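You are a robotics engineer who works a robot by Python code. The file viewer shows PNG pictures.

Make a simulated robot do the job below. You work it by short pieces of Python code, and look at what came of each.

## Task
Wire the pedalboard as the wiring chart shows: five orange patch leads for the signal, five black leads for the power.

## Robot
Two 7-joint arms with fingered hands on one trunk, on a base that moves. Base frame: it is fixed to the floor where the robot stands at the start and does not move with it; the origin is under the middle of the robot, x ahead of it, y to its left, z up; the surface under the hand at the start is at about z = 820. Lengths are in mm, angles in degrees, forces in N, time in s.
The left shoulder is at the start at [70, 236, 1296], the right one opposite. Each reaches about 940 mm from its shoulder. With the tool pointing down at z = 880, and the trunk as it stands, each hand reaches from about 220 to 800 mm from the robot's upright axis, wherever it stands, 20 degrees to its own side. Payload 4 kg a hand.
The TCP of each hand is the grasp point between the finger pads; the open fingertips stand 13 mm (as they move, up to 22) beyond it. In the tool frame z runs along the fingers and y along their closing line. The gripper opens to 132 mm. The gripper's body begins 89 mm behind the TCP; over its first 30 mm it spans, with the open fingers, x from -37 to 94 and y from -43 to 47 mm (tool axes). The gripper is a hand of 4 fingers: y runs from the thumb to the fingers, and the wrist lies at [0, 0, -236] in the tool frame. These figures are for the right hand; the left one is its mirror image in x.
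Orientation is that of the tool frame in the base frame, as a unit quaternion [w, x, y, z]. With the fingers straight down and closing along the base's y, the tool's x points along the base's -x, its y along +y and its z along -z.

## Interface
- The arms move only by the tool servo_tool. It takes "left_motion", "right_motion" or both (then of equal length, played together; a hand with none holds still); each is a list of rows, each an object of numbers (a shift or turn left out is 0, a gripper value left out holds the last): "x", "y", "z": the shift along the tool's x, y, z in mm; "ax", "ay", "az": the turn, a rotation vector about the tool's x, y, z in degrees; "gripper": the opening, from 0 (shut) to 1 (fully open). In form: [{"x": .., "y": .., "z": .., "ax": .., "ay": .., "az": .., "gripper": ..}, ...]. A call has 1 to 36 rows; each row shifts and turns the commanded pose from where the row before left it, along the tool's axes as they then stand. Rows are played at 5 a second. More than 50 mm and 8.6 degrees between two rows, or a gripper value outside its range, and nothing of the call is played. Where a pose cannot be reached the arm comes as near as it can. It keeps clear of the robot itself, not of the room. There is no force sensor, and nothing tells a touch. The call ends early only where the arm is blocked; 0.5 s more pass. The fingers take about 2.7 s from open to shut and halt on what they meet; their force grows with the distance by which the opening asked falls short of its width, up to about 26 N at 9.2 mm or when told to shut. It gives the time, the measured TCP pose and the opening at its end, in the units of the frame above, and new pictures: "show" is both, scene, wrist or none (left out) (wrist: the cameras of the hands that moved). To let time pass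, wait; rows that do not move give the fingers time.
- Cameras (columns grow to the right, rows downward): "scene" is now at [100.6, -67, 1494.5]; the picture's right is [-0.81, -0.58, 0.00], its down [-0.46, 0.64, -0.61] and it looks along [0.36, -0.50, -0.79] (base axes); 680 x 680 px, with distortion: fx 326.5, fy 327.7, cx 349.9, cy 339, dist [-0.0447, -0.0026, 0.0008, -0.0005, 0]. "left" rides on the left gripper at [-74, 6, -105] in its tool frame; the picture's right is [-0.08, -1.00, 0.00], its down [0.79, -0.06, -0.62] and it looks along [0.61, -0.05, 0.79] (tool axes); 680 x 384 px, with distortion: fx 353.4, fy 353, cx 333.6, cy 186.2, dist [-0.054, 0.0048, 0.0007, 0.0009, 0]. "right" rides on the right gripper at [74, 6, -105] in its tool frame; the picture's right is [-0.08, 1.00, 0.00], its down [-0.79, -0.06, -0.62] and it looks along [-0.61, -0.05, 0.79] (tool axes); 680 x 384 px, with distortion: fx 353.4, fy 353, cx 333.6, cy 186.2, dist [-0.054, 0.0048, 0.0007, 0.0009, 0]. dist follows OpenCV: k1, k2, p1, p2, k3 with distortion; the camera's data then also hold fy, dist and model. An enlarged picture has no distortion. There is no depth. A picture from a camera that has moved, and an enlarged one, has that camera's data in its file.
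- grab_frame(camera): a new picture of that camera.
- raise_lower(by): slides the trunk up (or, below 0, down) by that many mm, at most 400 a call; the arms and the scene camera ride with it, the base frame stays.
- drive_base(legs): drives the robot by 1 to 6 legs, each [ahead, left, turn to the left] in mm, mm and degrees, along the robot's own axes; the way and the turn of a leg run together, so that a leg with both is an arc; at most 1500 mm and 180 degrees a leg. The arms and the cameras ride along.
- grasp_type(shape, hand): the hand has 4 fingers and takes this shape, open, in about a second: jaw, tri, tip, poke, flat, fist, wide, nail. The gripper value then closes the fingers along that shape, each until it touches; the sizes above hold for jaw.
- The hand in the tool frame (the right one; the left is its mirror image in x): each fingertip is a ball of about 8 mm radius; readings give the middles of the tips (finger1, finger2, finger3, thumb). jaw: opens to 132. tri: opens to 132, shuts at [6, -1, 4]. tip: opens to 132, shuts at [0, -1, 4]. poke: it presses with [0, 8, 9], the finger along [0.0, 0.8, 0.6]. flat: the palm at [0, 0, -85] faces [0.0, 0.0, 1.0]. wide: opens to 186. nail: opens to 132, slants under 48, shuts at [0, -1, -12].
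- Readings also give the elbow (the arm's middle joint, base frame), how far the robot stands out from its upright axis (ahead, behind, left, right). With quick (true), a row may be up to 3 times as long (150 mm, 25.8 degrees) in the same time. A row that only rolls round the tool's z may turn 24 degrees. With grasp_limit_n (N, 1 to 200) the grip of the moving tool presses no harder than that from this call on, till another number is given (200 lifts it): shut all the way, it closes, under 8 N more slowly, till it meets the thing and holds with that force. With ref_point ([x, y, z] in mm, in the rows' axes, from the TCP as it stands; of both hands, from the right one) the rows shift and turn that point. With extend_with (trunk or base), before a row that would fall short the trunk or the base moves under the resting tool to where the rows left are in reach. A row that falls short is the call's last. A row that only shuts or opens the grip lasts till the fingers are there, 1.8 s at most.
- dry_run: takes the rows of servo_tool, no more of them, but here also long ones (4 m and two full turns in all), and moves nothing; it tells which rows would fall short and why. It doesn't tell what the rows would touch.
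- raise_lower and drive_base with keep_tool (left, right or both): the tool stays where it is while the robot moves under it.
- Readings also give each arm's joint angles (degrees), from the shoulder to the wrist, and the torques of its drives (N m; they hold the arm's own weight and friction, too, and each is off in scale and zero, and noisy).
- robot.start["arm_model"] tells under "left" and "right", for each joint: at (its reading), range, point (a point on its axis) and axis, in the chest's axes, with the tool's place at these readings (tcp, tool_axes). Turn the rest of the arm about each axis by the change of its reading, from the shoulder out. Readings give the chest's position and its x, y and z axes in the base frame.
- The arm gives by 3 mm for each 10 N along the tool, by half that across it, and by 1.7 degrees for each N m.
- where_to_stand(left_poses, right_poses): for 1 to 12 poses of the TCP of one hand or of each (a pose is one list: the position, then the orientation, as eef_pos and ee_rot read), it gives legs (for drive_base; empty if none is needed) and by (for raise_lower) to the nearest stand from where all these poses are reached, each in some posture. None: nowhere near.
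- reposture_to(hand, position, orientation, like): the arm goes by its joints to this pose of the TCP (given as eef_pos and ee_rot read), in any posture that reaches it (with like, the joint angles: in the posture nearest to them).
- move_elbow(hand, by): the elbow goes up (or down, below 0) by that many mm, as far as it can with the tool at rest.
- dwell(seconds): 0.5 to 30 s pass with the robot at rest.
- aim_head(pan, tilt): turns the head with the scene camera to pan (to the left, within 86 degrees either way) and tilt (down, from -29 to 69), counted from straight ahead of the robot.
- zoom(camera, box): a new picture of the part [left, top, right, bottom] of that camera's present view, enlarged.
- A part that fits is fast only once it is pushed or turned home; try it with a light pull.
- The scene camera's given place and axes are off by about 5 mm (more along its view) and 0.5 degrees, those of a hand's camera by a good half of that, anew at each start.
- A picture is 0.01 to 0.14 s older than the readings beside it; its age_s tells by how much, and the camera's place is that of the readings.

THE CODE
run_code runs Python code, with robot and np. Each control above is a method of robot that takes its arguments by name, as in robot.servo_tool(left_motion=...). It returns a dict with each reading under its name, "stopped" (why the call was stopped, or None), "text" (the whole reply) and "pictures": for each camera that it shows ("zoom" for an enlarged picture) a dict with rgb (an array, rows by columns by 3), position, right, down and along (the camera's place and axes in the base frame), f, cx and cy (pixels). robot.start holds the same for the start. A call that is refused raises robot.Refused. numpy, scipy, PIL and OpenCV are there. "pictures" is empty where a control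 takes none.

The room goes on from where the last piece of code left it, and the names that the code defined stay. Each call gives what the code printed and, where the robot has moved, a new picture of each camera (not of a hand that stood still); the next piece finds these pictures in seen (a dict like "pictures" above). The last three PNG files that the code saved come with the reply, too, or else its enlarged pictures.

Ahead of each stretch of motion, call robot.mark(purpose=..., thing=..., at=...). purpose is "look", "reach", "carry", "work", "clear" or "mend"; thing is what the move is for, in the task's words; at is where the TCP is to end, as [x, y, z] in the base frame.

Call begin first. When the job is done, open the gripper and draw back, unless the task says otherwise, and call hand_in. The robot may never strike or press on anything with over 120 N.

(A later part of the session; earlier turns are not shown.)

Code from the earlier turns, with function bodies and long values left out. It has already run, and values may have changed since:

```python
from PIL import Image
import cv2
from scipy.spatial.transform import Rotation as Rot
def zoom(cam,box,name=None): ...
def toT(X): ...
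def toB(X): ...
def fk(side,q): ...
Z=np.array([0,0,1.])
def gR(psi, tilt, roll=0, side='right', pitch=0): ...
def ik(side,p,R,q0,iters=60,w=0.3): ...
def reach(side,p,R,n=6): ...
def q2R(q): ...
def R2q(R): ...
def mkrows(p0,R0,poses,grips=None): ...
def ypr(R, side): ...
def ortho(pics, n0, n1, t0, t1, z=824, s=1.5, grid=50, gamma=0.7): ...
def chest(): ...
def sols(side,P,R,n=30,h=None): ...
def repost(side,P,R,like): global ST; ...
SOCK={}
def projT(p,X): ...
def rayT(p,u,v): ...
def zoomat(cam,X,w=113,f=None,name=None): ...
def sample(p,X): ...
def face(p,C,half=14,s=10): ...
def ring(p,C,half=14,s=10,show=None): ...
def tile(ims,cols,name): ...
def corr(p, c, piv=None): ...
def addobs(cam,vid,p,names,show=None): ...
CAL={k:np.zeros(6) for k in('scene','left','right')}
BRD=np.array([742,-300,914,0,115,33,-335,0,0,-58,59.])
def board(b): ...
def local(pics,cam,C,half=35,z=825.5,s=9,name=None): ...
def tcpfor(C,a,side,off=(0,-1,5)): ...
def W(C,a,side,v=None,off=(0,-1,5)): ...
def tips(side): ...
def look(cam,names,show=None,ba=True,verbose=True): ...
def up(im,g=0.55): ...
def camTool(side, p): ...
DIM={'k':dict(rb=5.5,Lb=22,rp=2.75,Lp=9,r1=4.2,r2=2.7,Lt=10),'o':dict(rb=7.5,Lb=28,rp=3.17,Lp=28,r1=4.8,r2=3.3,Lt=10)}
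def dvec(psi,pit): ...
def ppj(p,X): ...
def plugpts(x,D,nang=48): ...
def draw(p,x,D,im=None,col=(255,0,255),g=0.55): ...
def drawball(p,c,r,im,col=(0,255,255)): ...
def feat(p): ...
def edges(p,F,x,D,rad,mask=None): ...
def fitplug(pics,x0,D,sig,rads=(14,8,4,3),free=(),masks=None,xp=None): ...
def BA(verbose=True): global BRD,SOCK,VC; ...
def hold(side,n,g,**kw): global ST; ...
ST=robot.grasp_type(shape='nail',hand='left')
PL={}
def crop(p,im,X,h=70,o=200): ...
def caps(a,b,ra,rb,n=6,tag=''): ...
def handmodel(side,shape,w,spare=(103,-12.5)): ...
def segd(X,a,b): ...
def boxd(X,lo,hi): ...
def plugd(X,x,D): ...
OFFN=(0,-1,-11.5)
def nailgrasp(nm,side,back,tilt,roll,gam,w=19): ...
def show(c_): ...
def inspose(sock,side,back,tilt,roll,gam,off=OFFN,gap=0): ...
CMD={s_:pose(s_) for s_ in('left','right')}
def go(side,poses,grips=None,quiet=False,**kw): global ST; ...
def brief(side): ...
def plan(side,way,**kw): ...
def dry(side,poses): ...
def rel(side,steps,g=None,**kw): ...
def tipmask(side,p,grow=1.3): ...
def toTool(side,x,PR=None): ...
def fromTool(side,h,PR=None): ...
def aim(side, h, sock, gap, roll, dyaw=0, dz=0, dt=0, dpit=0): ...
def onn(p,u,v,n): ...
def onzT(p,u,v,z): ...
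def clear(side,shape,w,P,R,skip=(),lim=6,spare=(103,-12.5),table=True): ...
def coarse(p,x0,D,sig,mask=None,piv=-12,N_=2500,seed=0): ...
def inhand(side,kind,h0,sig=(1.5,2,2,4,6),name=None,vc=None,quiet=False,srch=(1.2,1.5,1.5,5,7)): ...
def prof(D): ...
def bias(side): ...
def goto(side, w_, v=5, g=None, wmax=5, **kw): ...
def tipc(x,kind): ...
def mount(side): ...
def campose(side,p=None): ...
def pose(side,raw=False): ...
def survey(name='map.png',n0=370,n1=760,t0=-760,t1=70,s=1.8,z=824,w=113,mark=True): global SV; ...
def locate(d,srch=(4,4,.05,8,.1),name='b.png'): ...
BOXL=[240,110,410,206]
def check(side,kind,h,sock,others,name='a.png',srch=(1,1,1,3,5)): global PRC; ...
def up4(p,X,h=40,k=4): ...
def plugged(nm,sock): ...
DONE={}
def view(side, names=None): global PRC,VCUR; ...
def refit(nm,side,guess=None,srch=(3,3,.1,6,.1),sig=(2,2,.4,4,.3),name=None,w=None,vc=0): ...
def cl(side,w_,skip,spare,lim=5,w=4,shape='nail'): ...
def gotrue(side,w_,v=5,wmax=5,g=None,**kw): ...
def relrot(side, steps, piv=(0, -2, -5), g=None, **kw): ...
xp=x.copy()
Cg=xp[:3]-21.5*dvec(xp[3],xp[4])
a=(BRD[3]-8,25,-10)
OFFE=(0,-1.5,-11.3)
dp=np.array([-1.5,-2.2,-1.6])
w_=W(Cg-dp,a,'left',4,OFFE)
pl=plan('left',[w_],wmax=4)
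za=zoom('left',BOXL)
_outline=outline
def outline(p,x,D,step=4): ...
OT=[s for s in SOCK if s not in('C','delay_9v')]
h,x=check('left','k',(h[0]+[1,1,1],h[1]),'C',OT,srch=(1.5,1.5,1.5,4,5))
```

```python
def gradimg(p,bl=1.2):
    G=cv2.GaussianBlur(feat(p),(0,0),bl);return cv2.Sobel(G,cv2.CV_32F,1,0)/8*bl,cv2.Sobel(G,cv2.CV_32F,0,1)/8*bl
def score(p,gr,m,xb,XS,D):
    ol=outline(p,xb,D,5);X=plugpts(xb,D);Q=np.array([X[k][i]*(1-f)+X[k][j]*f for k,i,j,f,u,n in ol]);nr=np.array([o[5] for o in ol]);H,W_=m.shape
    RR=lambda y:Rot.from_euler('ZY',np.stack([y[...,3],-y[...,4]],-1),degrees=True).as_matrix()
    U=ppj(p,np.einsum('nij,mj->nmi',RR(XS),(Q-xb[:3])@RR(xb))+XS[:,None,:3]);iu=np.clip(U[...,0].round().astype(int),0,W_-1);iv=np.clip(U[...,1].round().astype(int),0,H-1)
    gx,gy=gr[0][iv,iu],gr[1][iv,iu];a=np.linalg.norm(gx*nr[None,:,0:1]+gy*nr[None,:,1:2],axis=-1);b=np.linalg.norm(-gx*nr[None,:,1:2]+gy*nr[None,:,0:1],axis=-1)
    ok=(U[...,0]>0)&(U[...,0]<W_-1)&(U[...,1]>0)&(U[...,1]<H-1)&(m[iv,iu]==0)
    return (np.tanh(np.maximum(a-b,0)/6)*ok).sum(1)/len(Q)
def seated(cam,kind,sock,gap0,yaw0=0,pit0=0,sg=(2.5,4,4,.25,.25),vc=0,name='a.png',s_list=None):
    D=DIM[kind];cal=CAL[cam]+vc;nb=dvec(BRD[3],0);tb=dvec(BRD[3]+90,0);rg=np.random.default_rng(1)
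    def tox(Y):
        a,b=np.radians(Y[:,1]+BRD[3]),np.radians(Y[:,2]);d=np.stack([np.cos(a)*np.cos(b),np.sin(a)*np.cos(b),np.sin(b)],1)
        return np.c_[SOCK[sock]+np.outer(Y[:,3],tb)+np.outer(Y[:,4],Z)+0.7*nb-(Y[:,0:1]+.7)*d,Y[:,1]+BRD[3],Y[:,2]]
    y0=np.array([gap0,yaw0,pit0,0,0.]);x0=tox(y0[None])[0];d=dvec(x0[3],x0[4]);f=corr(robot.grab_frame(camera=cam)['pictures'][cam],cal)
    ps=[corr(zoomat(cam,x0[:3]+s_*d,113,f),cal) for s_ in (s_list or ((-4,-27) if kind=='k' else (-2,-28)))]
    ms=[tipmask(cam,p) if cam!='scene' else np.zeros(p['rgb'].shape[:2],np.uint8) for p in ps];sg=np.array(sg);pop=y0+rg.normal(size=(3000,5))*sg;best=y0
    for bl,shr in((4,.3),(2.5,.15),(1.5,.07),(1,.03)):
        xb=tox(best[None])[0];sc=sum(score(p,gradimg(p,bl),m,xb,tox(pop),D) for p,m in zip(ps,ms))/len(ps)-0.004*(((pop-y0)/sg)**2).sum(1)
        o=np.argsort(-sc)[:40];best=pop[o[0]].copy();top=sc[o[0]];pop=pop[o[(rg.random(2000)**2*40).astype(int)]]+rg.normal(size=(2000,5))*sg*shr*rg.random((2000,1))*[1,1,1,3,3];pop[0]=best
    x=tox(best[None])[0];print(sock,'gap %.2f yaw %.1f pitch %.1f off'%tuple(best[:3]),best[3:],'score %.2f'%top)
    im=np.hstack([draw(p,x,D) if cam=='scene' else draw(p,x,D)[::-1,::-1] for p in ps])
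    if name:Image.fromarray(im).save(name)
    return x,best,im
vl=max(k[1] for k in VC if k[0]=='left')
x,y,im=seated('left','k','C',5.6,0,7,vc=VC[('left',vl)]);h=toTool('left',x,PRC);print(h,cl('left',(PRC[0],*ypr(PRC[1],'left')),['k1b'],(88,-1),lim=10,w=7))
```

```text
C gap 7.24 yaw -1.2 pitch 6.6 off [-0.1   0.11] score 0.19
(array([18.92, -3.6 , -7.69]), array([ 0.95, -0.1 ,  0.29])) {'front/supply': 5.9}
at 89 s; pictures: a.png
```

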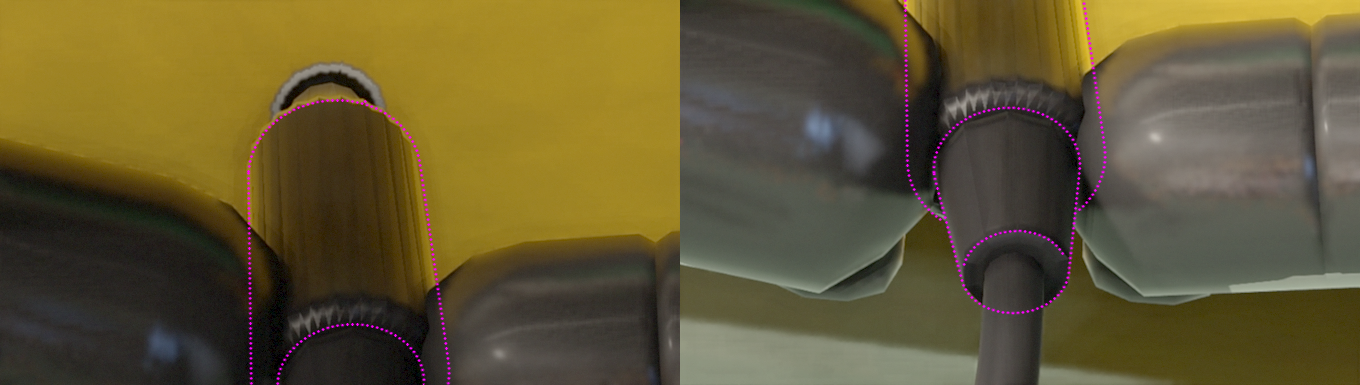

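```python
robot.mark(purpose='work',thing='black plug into socket C',at=list(toB(CMD['left'][0]+[8,0,3])))
relrot('left',[(.3,-.3,1.6,-.7,-3.3),(.5,-.3,1.6,-.8,-3.3),(2,0,0,0,0),(2,-.3,.2,0,0),(1.5,-.4,.2,0,0)],piv=OFFE)
dp=view('left');x,y,im=seated('left','k','C',3.5,-1,0,vc=VCUR);h=toTool('left',x,PRC);print(h,cl('left',(PRC[0],*ypr(PRC[1],'left')),['k1b'],ST['left_fingertips'][2][1:],lim=10,w=7),ST['left_joint torques'])
```

```text
left t=90.3 [ 716.66 -272.25  850.86] [-9.9  17.93 -9.65] err [-3.77 -1.02 -2.73] w 7.4 q [52, 23, -76, 74, -52, -31, 21]
obs 2 true-cmd [-4.3  -1.12 -3.22]
C gap 3.68 yaw 1.0 pitch 2.7 off [ 0.02 -0.  ] score 0.21
(array([19.35, -4.94, -8.17]), array([ 0.96, -0.17,  0.23])) {'front/supply': 3.1, 'palm/pedals': 7.0, 'front/plate': 8.3, 'front/pedals': 9.5, 'tmid/supply': 9.8} [23.06, 0.07, 9.05, 3.62, 2.53, -0.32, -0.11]
at 90 s; pictures: scene, left, a.png
```

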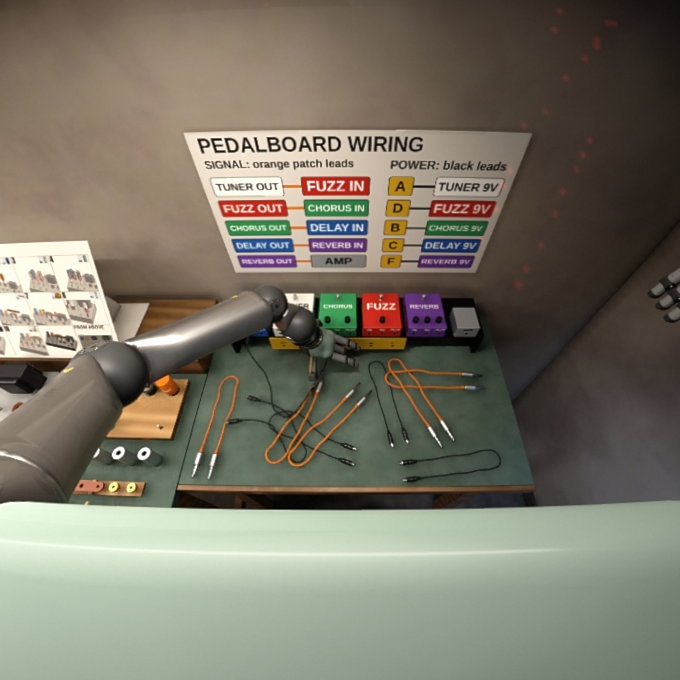

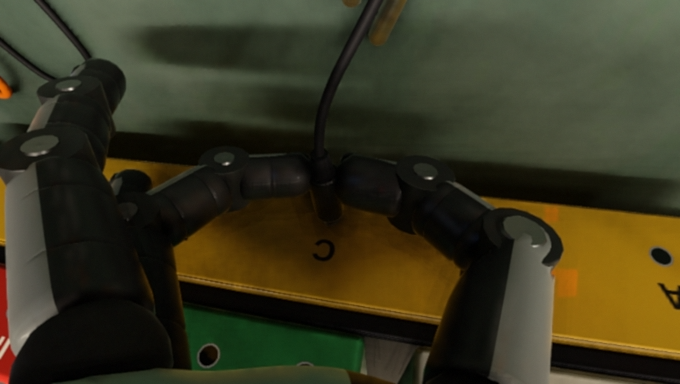

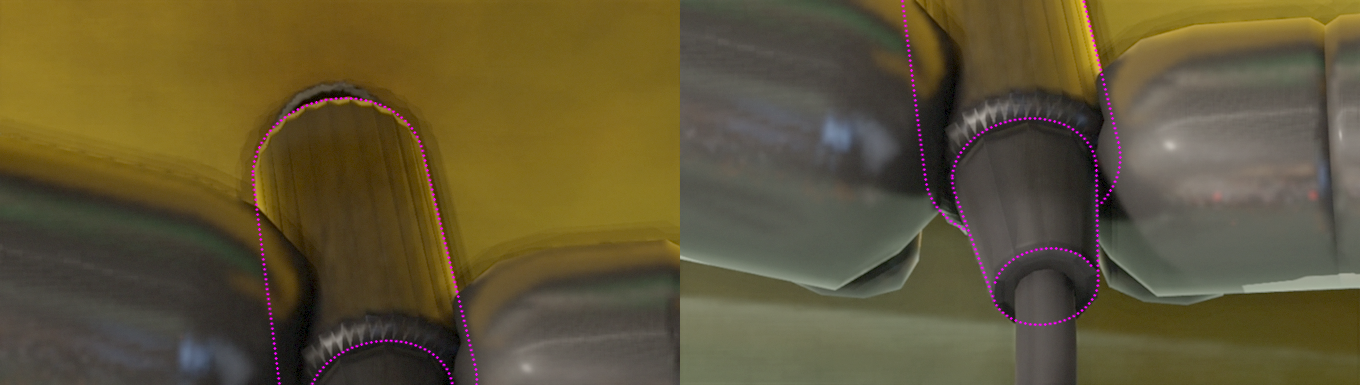

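```python
relrot('left',[(2,0,.6,-1,0),(2,0,.3,-.8,0),(1.5,0,0,0,0),(1,0,0,0,0)],piv=OFFE)
dp=view('left');x,y,im=seated('left','k','C',0.7,0,1,vc=VCUR);h=toTool('left',x,PRC);print(h,cl('left',(PRC[0],*ypr(PRC[1],'left')),['k1b'],ST['left_fingertips'][2][1:],lim=10,w=7),ST['left_joint torques'],ST['left_fingertips'])
```

```text
left t=91.4 [ 721.25 -273.39  852.29] [-11.78  17.92  -9.96] err [-5.56 -2.06 -2.2 ] w 7.5 q [53, 23, -76, 72, -52, -29, 19]
obs 1 true-cmd [-5.33 -1.26 -2.99]
C gap -0.25 yaw -0.1 pitch -0.7 off [-0.14  0.14] score 0.17
(array([17.49, -5.28, -8.03]), array([ 0.94, -0.2 ,  0.28])) {'front/supply': 0.2, 'palm/pedals': 0.2, 'tmid/supply': 3.2, 'tdist/supply': 3.6, 'front/plate': 4.4, 'front/pedals': 5.3, 'tprox/supply': 5.7, 'ttip/supply': 7.0, 'tprox/plate': 9.7} [25.47, -0.48, 10.14, 3.43, 3.24, -0.3, -0.16] [[-22.6, 76.8, 4.0], [-0.2, 10.6, -12.0], [23.2, 78.2, 2.8], [-0.4, -12.5, -14.2]]
at 91 s; pictures: scene, left, a.png
```

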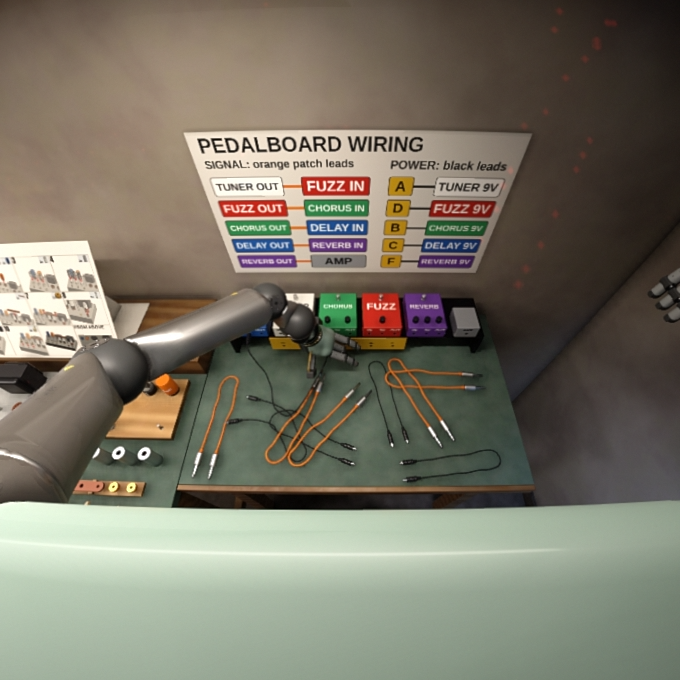

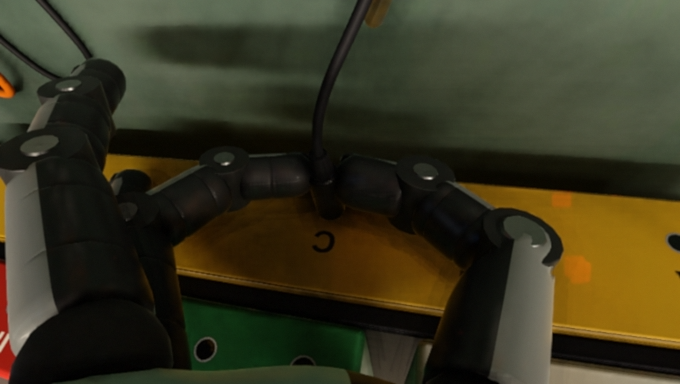

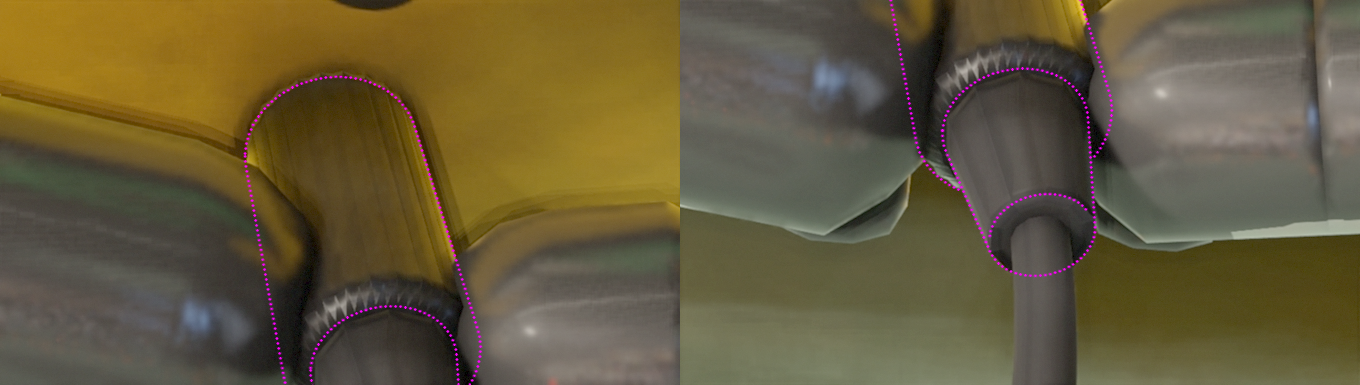

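```python
relrot('left',[(-3.5,0,-.5,0,0),(-2.3,0,0,0,0)],piv=OFFE)
dp=view('left');x,y,im=seated('left','k','C',0.3,0,0,vc=VCUR);print(ST['left_joint torques'])
if y[0]<0.8:
    plugged('k1b','C');P,R=CMD['left'];a0=ypr(R,'left')
    robot.mark(purpose='clear',thing='black plug in socket C',at=list(toB([600,-120,960])))
    rel('left',[(1.8,0,0)],g=0.145);hold('left',1,0.145)
    pl=plan('left',[(P-R[:,2]*20-[4,0,0],*a0,10),(P+[-45,25,60],5,20,-8,20),([590,-60,960],45,20,-5,30)])
    print(len(pl),[min(clear('left','nail',19,P_,R_,[],30).values(),default=30) for P_,R_ in pl]);go('left',pl)
    survey(s=1.9)
```

```text
left t=92.1 [ 719.84 -271.36  851.2 ] [-11.68  18.04  -9.93] err [-1.17 -0.04 -2.8 ] w 6.9 q [52, 23, -76, 73, -52, -30, 19]
obs 1 true-cmd [-1.35 -0.65 -2.2 ]
C gap 0.24 yaw -0.5 pitch -0.6 off [ 0.14 -0.01] score 0.19
[19.82, -0.29, 7.85, 4.84, 1.36, 0.32, -0.07]
left t=92.8 [ 720.94 -272.66  852.78] [-11.78  18.25 -10.  ] err [-1.87 -1.34 -1.21] w 9.3 q [53, 23, -76, 73, -52, -30, 19]
left t=93.7 [ 721.09 -273.39  852.96] [-11.84  18.3   -9.92] err [-1.72 -2.06 -1.03] w 19.6 q [53, 23, -76, 72, -52, -30, 19]
14 [3.0, 7.9, 14.1, 24.2, 25.3, 27.0, 30, 30, 30, 30, 30, 30, 30, 30]
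left t=97.0 [590.37 -61.87 959.69] [44.83 19.83 -4.9 ] err [ 0.37 -1.87 -0.31] w 19.5 q [82, 47, -108, 118, -75, -36, 117]
at 97 s; pictures: scene, left, a.png, map.png
```

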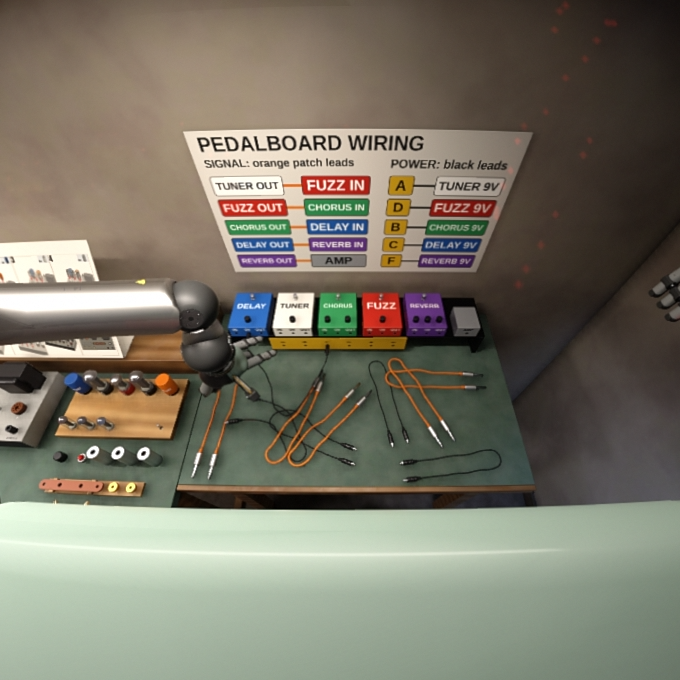

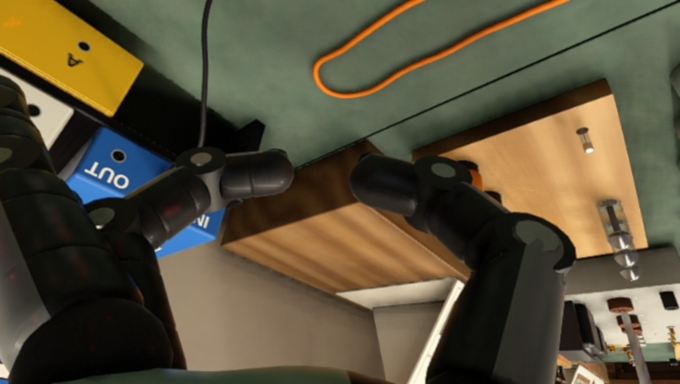

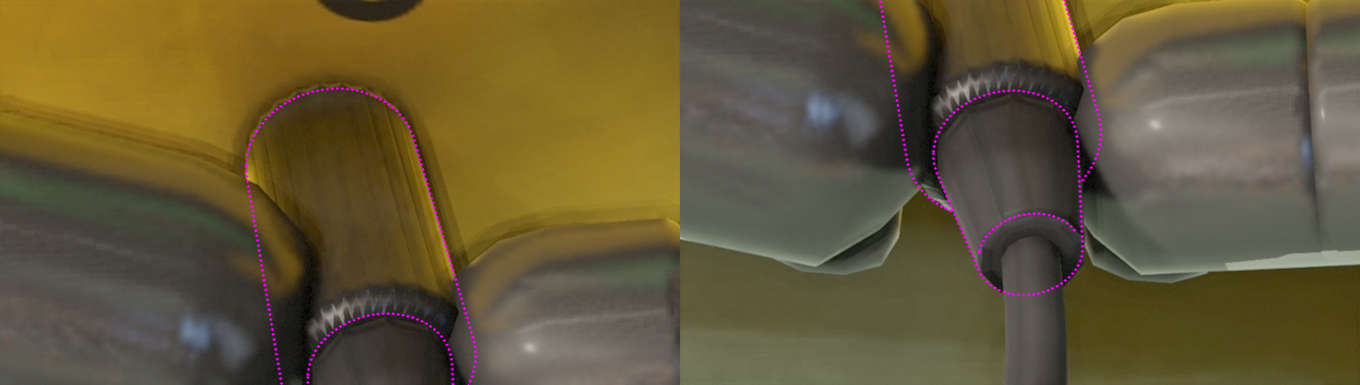

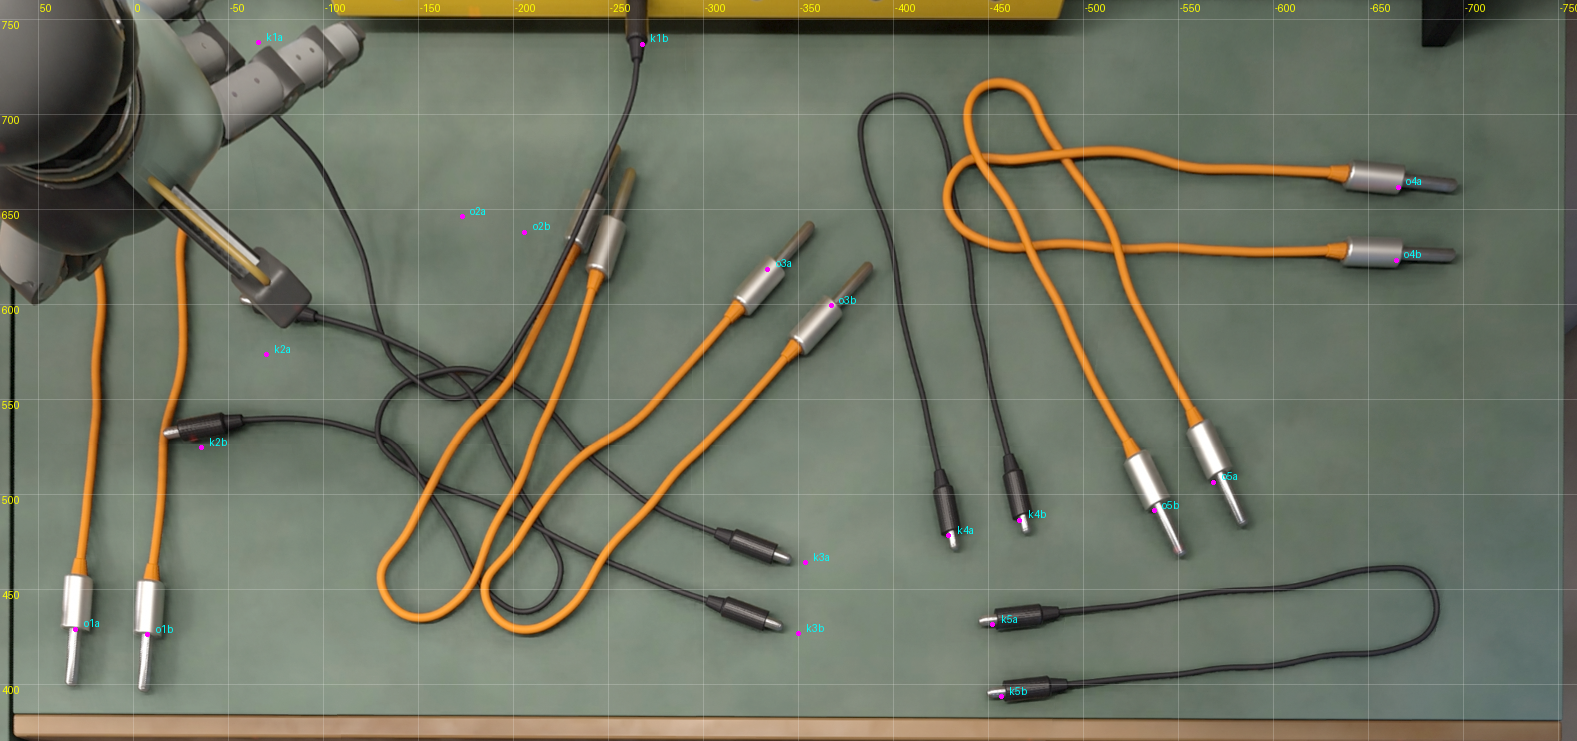

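```python
locate({'k2b':(533,-25,100),'k3a':(467,-338,-110),'k3b':(432,-332,-110),'o2b':(641,-252,-15),'o3a':(618,-337,-42),'o3b':(598,-367,-42)})
PL['o2a']=np.array([655,-241,826.8,-22,0.]);PL['k2a']=np.array([599,-63,825.6,76,0.])
C,a,P,R=nailgrasp('k2a','left',22,18,3.5,0);print(show(clear('left','nail',19,P,R,['k2a'],4)))
b=np.array([-1.,-1.8,-1.5])
pl=plan('left',[W(C+[-4,-8,34]-b,a,'left',22,OFFN)]);print(len(pl),dry('left',pl))
robot.mark(purpose='reach',thing='black power lead for A',at=list(toB(P)))
go('left',pl)
x,im=refit('k2a','left',srch=(5,5,.1,10,.1),name='a.png')
```

```text
k2b [532.78 -25.74 825.6   99.18  -0.07] (65, 0.62) 0.69
k3a [ 468.1  -337.36  825.65 -110.1    -0.07] (68, 0.43) 0.71
k3b [ 431.96 -332.65  825.63 -112.01   -0.02] (72, 0.55) 0.75
o2b [ 641.71 -253.16  826.74  -18.23    0.06] (89, 0.09) 0.83
o3a [ 619.07 -337.51  826.74  -41.33    0.06] (91, 0.25) 0.79
o3b [ 597.97 -367.88  826.77  -42.5     0.06] (92, 0.25) 0.79
{'rear/mat': 2.6, 'ftip/mat': 3.1}
6 every row is in reach
left t=98.8 [590.56 -90.38 854.76] [76.   18.21 -3.39] err [-2.59 -2.88 -0.1 ] w 19.5 q [72, 30, -112, 94, -73, -32, 144]
k2a [600.22 -64.75 825.19  75.61  -1.  ] moved [ 1.22 -1.75 -0.41 -0.39 -1.  ] (233, 0.57) 0.59
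at 99 s; pictures: scene, left, b.png, a.png
```

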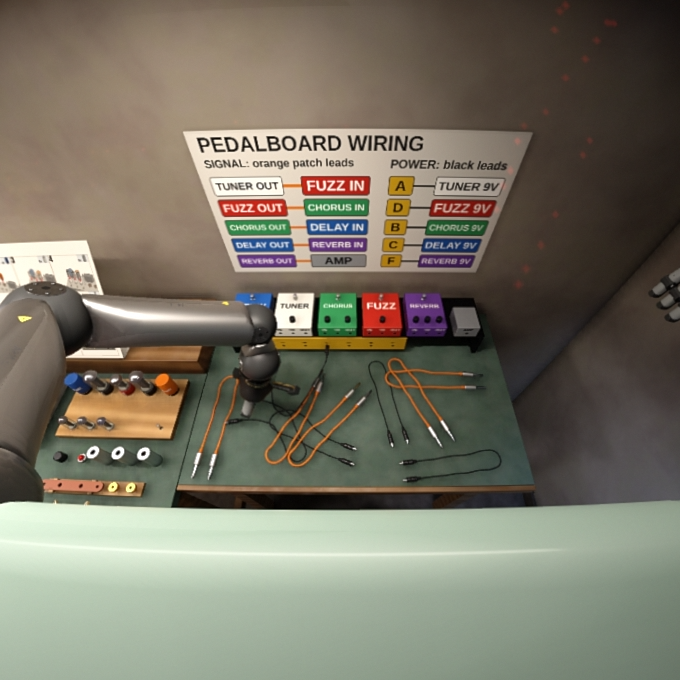

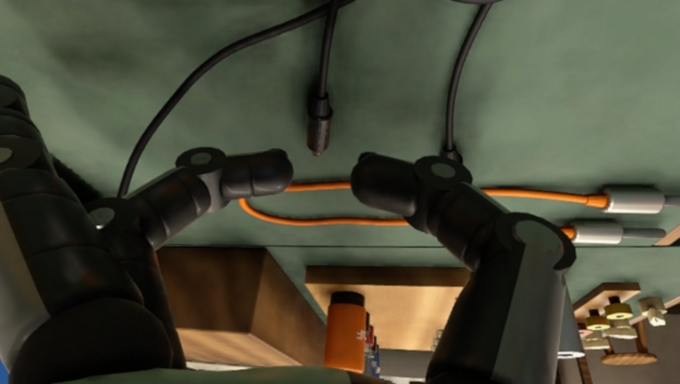

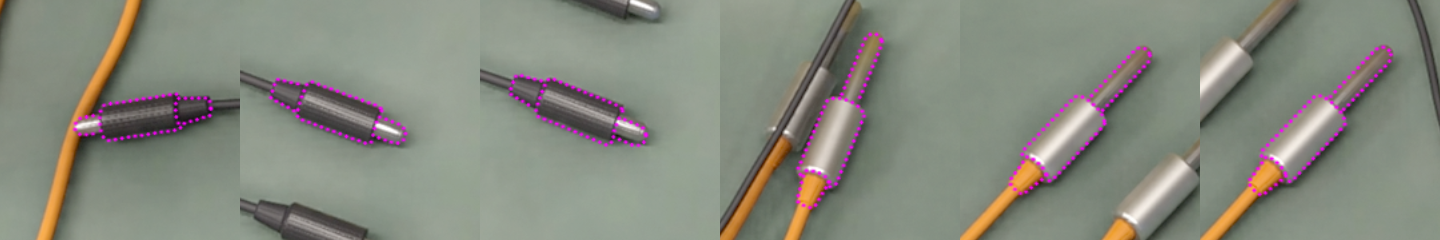

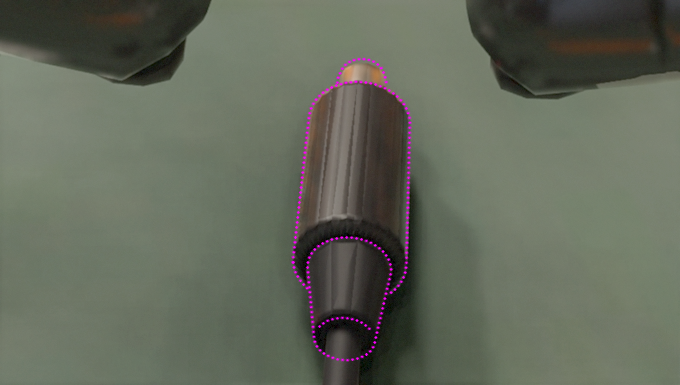

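```python
def pick(nm,side,back=22,tilt=18,roll=3.5,gam=0,w=19,press=1.0,force=20,name='a.png',dp=None):
    x=PL[nm];D=DIM[nm[0]];sg=1 if side=='right' else -1
    C,a,P,R=nailgrasp(nm,side,back,tilt,roll,gam,w);C[2]+=x[2]-820-D['rb']
    dp=pose(side)[0]-CMD[side][0] if dp is None else dp
    pl=plan(side,[W(C+[0,0,10]-dp,a,side,10,OFFN),W(C+[0,0,-press]-dp,a,side,5,OFFN)],psi0=a[0]);go(side,pl,[w/132]*len(pl))
    za=up(zoom(side,BOXL)['rgb'])
    hold(side,2,0.025,grasp_limit_n=5);zb=up(zoom(side,BOXL)['rgb']);h=toTool(side,np.r_[x[:3],a[0],0])
    rel(side,[(0,0,5),(0,0,7),(0,0,6)],g=[None,None,0.0],grasp_limit_n=5)
    hold(side,1,0.0,grasp_limit_n=force)
    h,x,im=inhand(side,nm[0],(h[0]+[0,0,1.5],h[1]),srch=(2,1.2,1.5,3,5))
    Image.fromarray(np.vstack([np.hstack([za,zb]),im])).save(name);return h
PL['k2a']=x
robot.mark(purpose='carry',thing='black power lead to socket A',at=list(toB([712,-150,860])))
h=pick('k2a','left')
```

```text
left t=100.3 [597.74 -82.77 818.87] [75.39 18.32 -3.2 ] err [-2.1  -2.61  0.85] w 20.2 q [69, 29, -113, 87, -67, -32, 138]
left t=102.0 [600.32 -83.9  818.44] [75.4  18.2  -3.71] err [ 0.48 -3.74  0.41] w 6.3 q [69, 30, -113, 88, -67, -33, 138]
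left t=103.1 [598.03 -82.14 835.87] [75.44 18.26 -3.23] err [-1.82 -1.98 -0.16] w 5.9 q [70, 30, -112, 90, -70, -32, 139]
left t=103.8 [598.21 -82.25 835.72] [75.42 18.29 -3.2 ] err [-1.63 -2.09 -0.31] w 4.6 q [70, 30, -112, 90, -70, -32, 139]
in hand [18.36 -2.19 -0.67] yaw/tilt -0.5 19.6 world [600.08 -64.94 841.99  75.82  -1.32] (190, 0.81) score 0.36
at 104 s; pictures: scene, left, a.png
```

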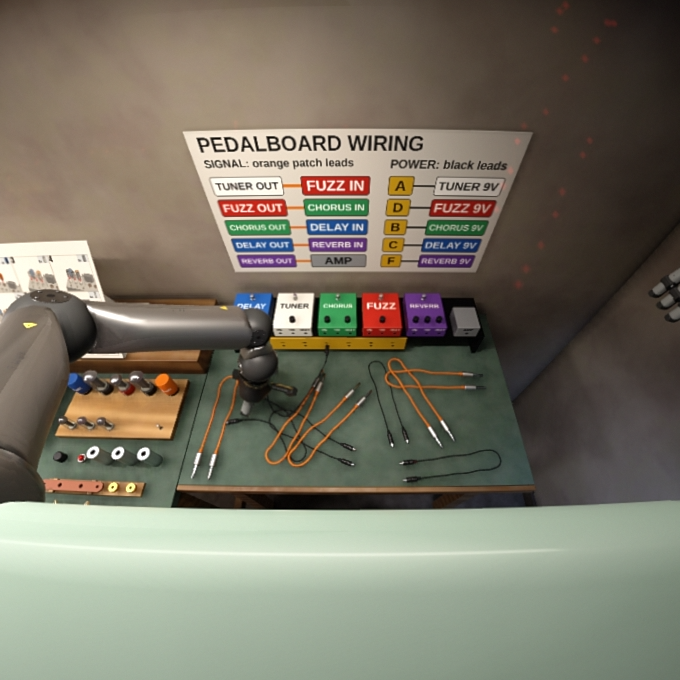

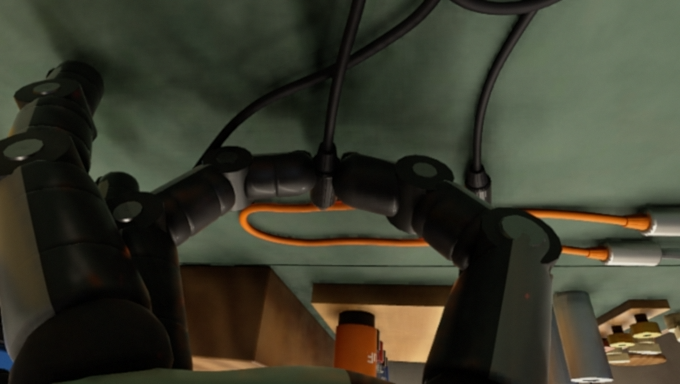

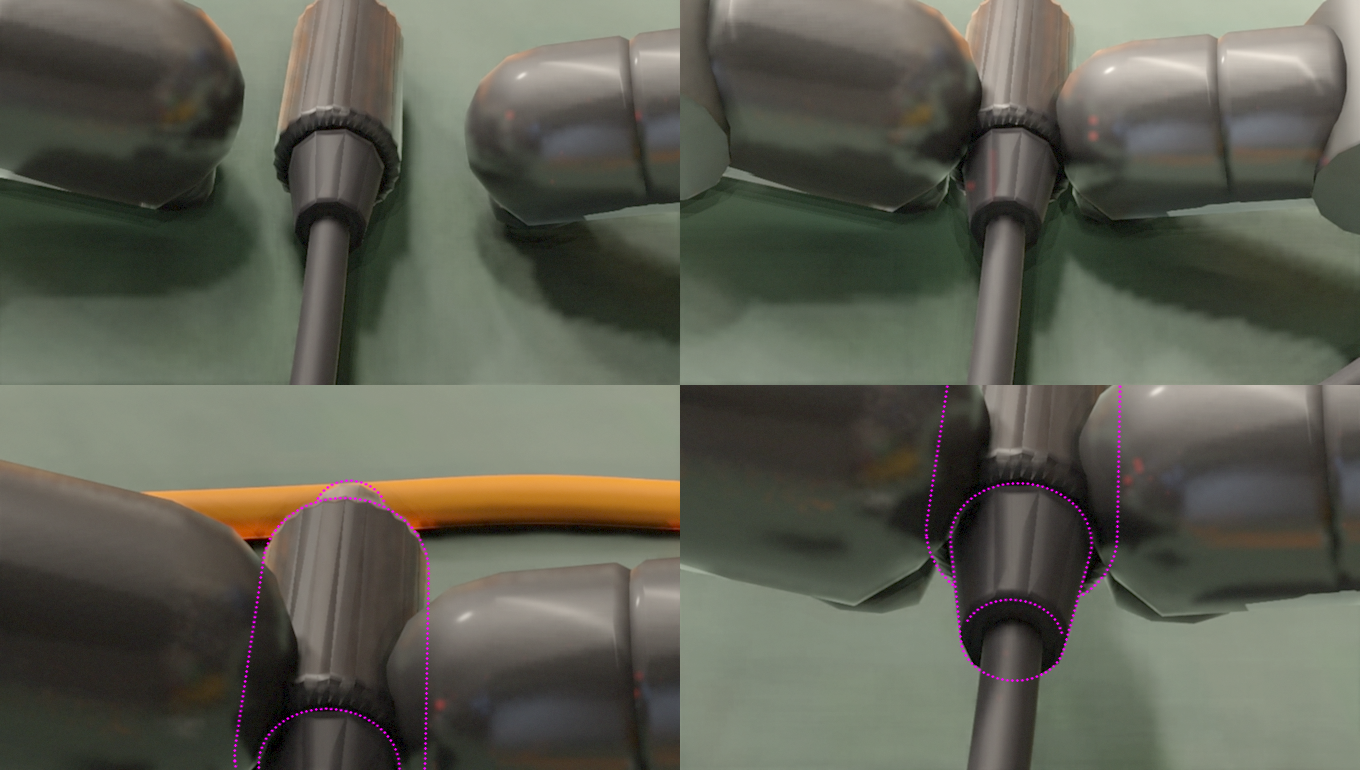

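```python
def minclear(side,pl,skip,spare,w=4,shape='nail'): return [min(clear(side,shape,w,P,R,skip,30,spare=spare).values(),default=30) for P,R in pl]
b=np.array([-1.7,-2,-1.5]);w1=aim('left',h,'A',13.5,8,dyaw=-6.5,dt=.7)
print(cl('left',aim('left',h,'A',5.4,8,dyaw=-6.5,dt=.7),['k2a'],(78,4)))
pl=plan('left',[([600,-118,858],50,19,-5,14),([640,-150,866],12,19,-7,16),([680,-149,862],*w1[1:],14),(w1[0]-b,*w1[1:],6)]);print(len(pl),dry('left',pl),minclear('left',pl,['k2a'],(78,4)))
go('left',pl)
def others(): return [s for s in SOCK if s not in DONE]
h,x=check('left','k',h,'A',others(),srch=(1.5,1,1.5,3,6));print(ST['left_joint torques'])
```

```text
{'front/supply': 1.4}
17 every row is in reach [6.1, 14.0, 21.3, 26.1, 29.2, 23.5, 21.8, 22.4, 23.1, 22.7, 22.4, 22.6, 23.0, 22.3, 16.4, 10.6, 7.8]
left t=107.7 [ 705.83 -148.67  857.14] [-7.19 19.64 -7.66] err [-2.25 -2.49 -1.2 ] w 3.5 q [80, 34, -124, 87, -30, -15, 43]
h [17.41 -2.64 -1.69] yaw/tilt -1.1 18.3 | tip [-5.39 -0.29  1.1 ] front [-14.53   0.62   0.91] yaw,pitch -5.7 1.2 obs 3 true-cmd [-1.58 -2.72 -1.18]
[19.71, 1.97, 6.62, 0.08, 0.84, -0.31, -0.01]
at 108 s; pictures: scene, left, a.png
```

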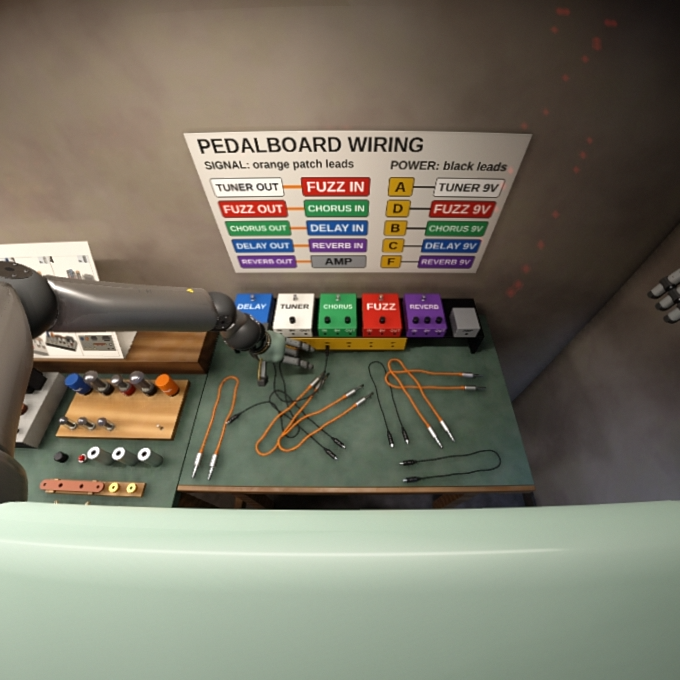

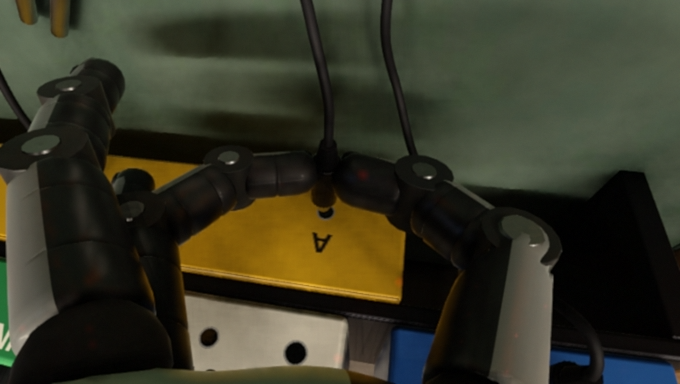

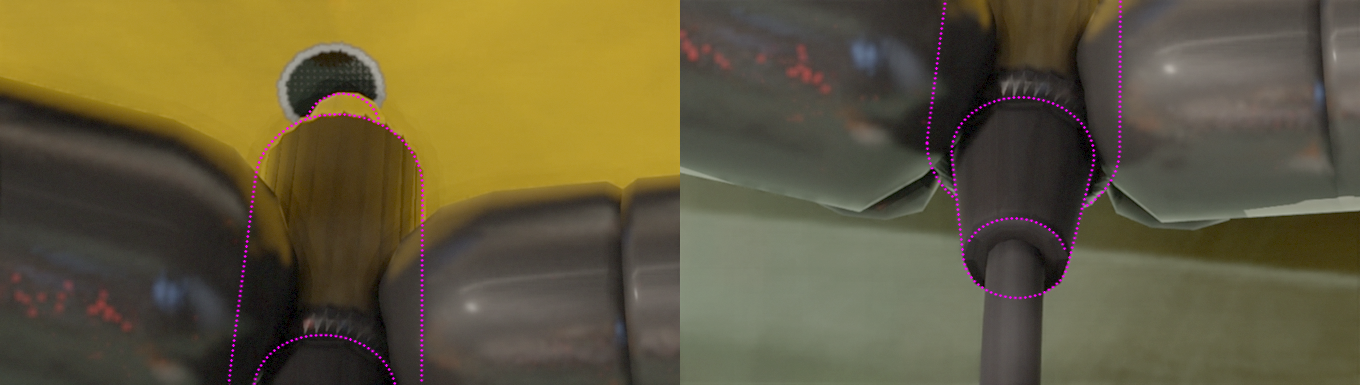

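```python
robot.mark(purpose='work',thing='black plug into socket A',at=list(toB(CMD['left'][0]+[14,0,0])))
relrot('left',[(2,.1,-.8,0,0),(2.5,0,0,0,0),(2.5,0,0,0,0),(1.5,-.3,0,0,0),(1.3,-.4,0,0,0)])
dp=view('left');x,y,im=seated('left','k','A',5.4,-5.5,1,vc=VCUR);hh=toTool('left',x,PRC);print(hh,cl('left',(PRC[0],*ypr(PRC[1],'left')),['k2a'],ST['left_fingertips'][2][1:],lim=6),ST['left_joint torques'])
```

```text
left t=109.2 [ 715.18 -148.64  856.46] [-7.25 19.53 -7.8 ] err [-2.71 -1.87 -1.08] w 2.7 q [80, 34, -124, 85, -30, -14, 43]
obs 2 true-cmd [-3.16 -1.54 -1.36]
A gap 6.83 yaw -6.2 pitch 1.0 off [0.06 0.05] score 0.17
(array([16.99, -2.21, -1.82]), array([ 0.95, -0.01,  0.32])) {'front/supply': 1.1} [21.53, 1.32, 8.12, -1.01, 1.83, -0.59, -0.1]
at 109 s; pictures: scene, left, a.png
```

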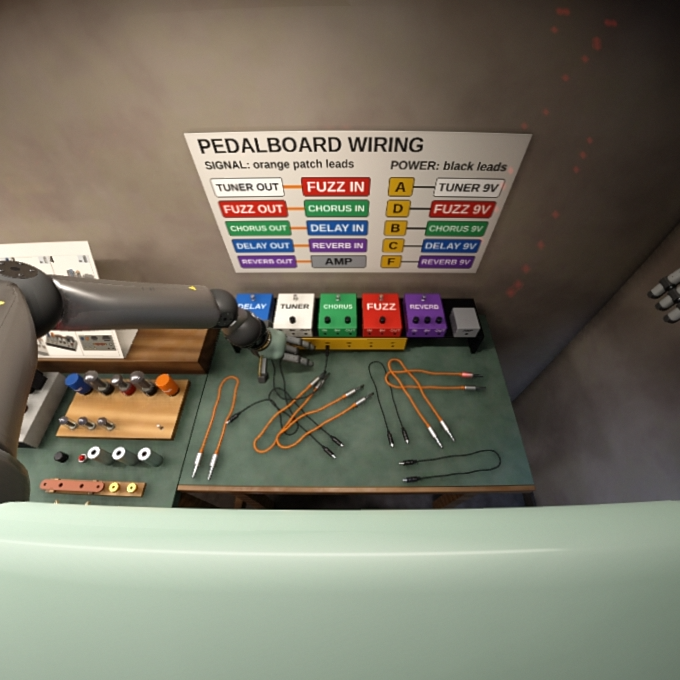

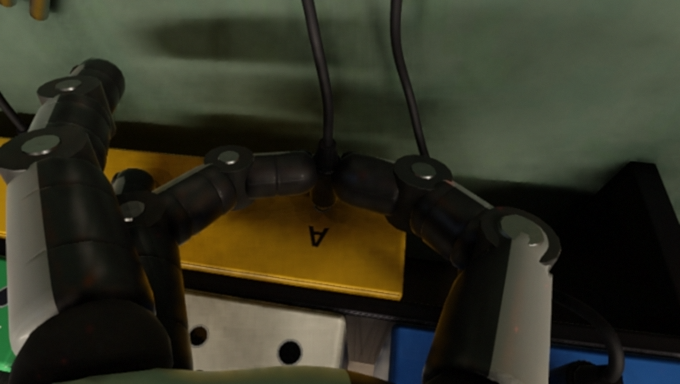

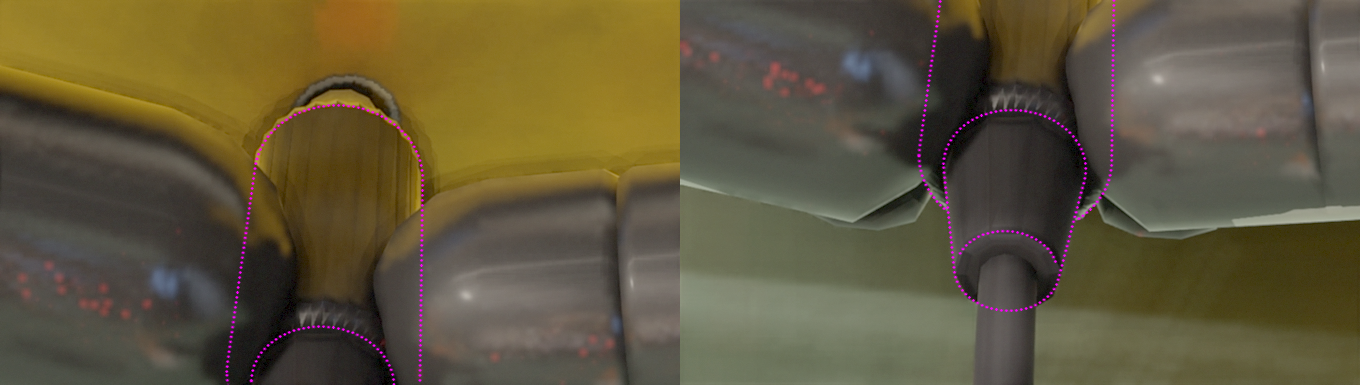

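```python
relrot('left',[(0,-1.2,.2,-1,0),(.3,-1.2,.2,-1,0),(1.5,-.3,0,-.5,0),(1.5,0,0,-.5,0)])
dp=view('left');x,y,im=seated('left','k','A',4.5,-3,1,vc=VCUR);hh=toTool('left',x,PRC);print(hh,cl('left',(PRC[0],*ypr(PRC[1],'left')),['k2a'],ST['left_fingertips'][2][1:],lim=6),ST['left_joint torques'])
```

```text
left t=110.4 [ 715.93 -148.73  855.77] [-10.12  19.27  -7.64] err [-5.1   0.81 -2.17] w 1.8 q [80, 33, -124, 84, -30, -12, 40]
obs 2 true-cmd [-4.89  0.83 -2.56]
A gap 5.55 yaw -6.0 pitch 2.8 off [ 0.1  -0.01] score 0.17
(array([16.86, -3.13, -2.66]), array([ 0.96, -0.06,  0.27])) {'front/supply': 3.6} [24.0, -0.04, 10.09, -1.96, 3.21, -0.77, -0.2]
at 110 s; pictures: scene, a.png
```

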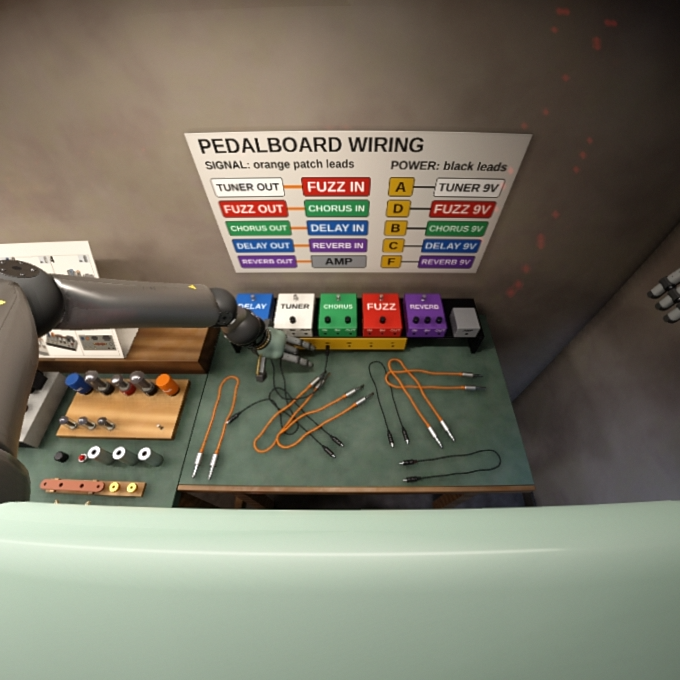

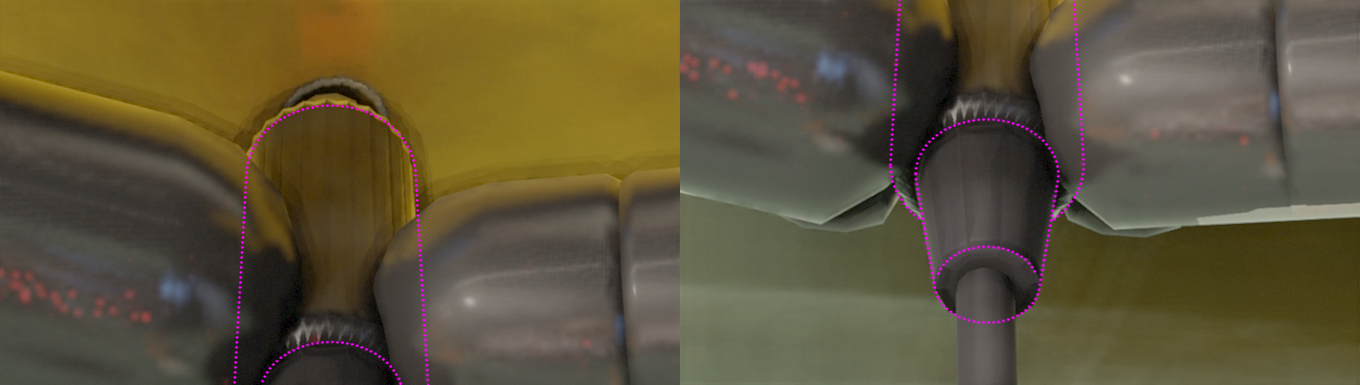

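```python
def regrip(side,kind,sock,gap,back,gam,tilt,roll,dp,unload,droop=2.0,w=17,force=12,gshut=0.025,off=None):
    sg=1 if side=='right' else -1;off=OFFE if off is None else off
    P,R=CMD[side];go(side,[(P+np.array(unload),R)],[w/132],quiet=True,grasp_limit_n=force);hold(side,1,w/132)
    Cg=SOCK[sock]-(gap+back)*dvec(BRD[3],0)-[0,0,droop];a=(BRD[3]+sg*gam,tilt,sg*roll)
    dr=Rot.from_matrix(pose(side)[1]@CMD[side][1].T).as_rotvec()
    go(side,plan(side,[W(Cg-dp,a,side,4,off)],wmax=4))
    za=up(zoom(side,BOXL)['rgb']);Image.fromarray(za).save('b.png')
    hold(side,2,gshut)
b=np.array([-1.6,-2.5,-1.3])
regrip('left','k','A',5.5,21.8,11,18,8,b,(-3,2.8,0))
dp=view('left');x,y,im=seated('left','k','A',5.5,0,4,vc=VCUR);hh=toTool('left',x,PRC);print(hh,cl('left',(PRC[0],*ypr(PRC[1],'left')),['k2a'],(78,4),lim=10),ST['left_joint torques'])
```

```text
left t=112.8 [ 717.39 -148.28  857.18] [-10.46  19.66  -7.78] err [-0.64 -1.54 -0.76] w 18.4 q [80, 34, -124, 84, -30, -12, 40]
left t=113.6 [ 712.27 -150.43  850.33] [-11.23  17.84  -7.89] err [-2.05 -1.43 -1.82] w 18.4 q [79, 33, -124, 83, -31, -10, 39]
left t=115.1 [ 712.3  -150.53  850.32] [-11.23  17.84  -7.89] err [-2.02 -1.53 -1.83] w 6.6 q [79, 33, -124, 83, -31, -10, 39]
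obs 1 true-cmd [-1.91 -1.58 -1.1 ]
A gap 6.15 yaw -1.9 pitch 2.8 off [ 0.37 -0.21] score 0.20
(array([20.61, -5.14, -6.48]), array([ 0.96, -0.15,  0.24])) {'front/supply': 8.9} [19.92, 1.54, 6.69, -0.35, 0.86, -0.12, -0.04]
at 115 s; pictures: scene, left, b.png, a.png
```

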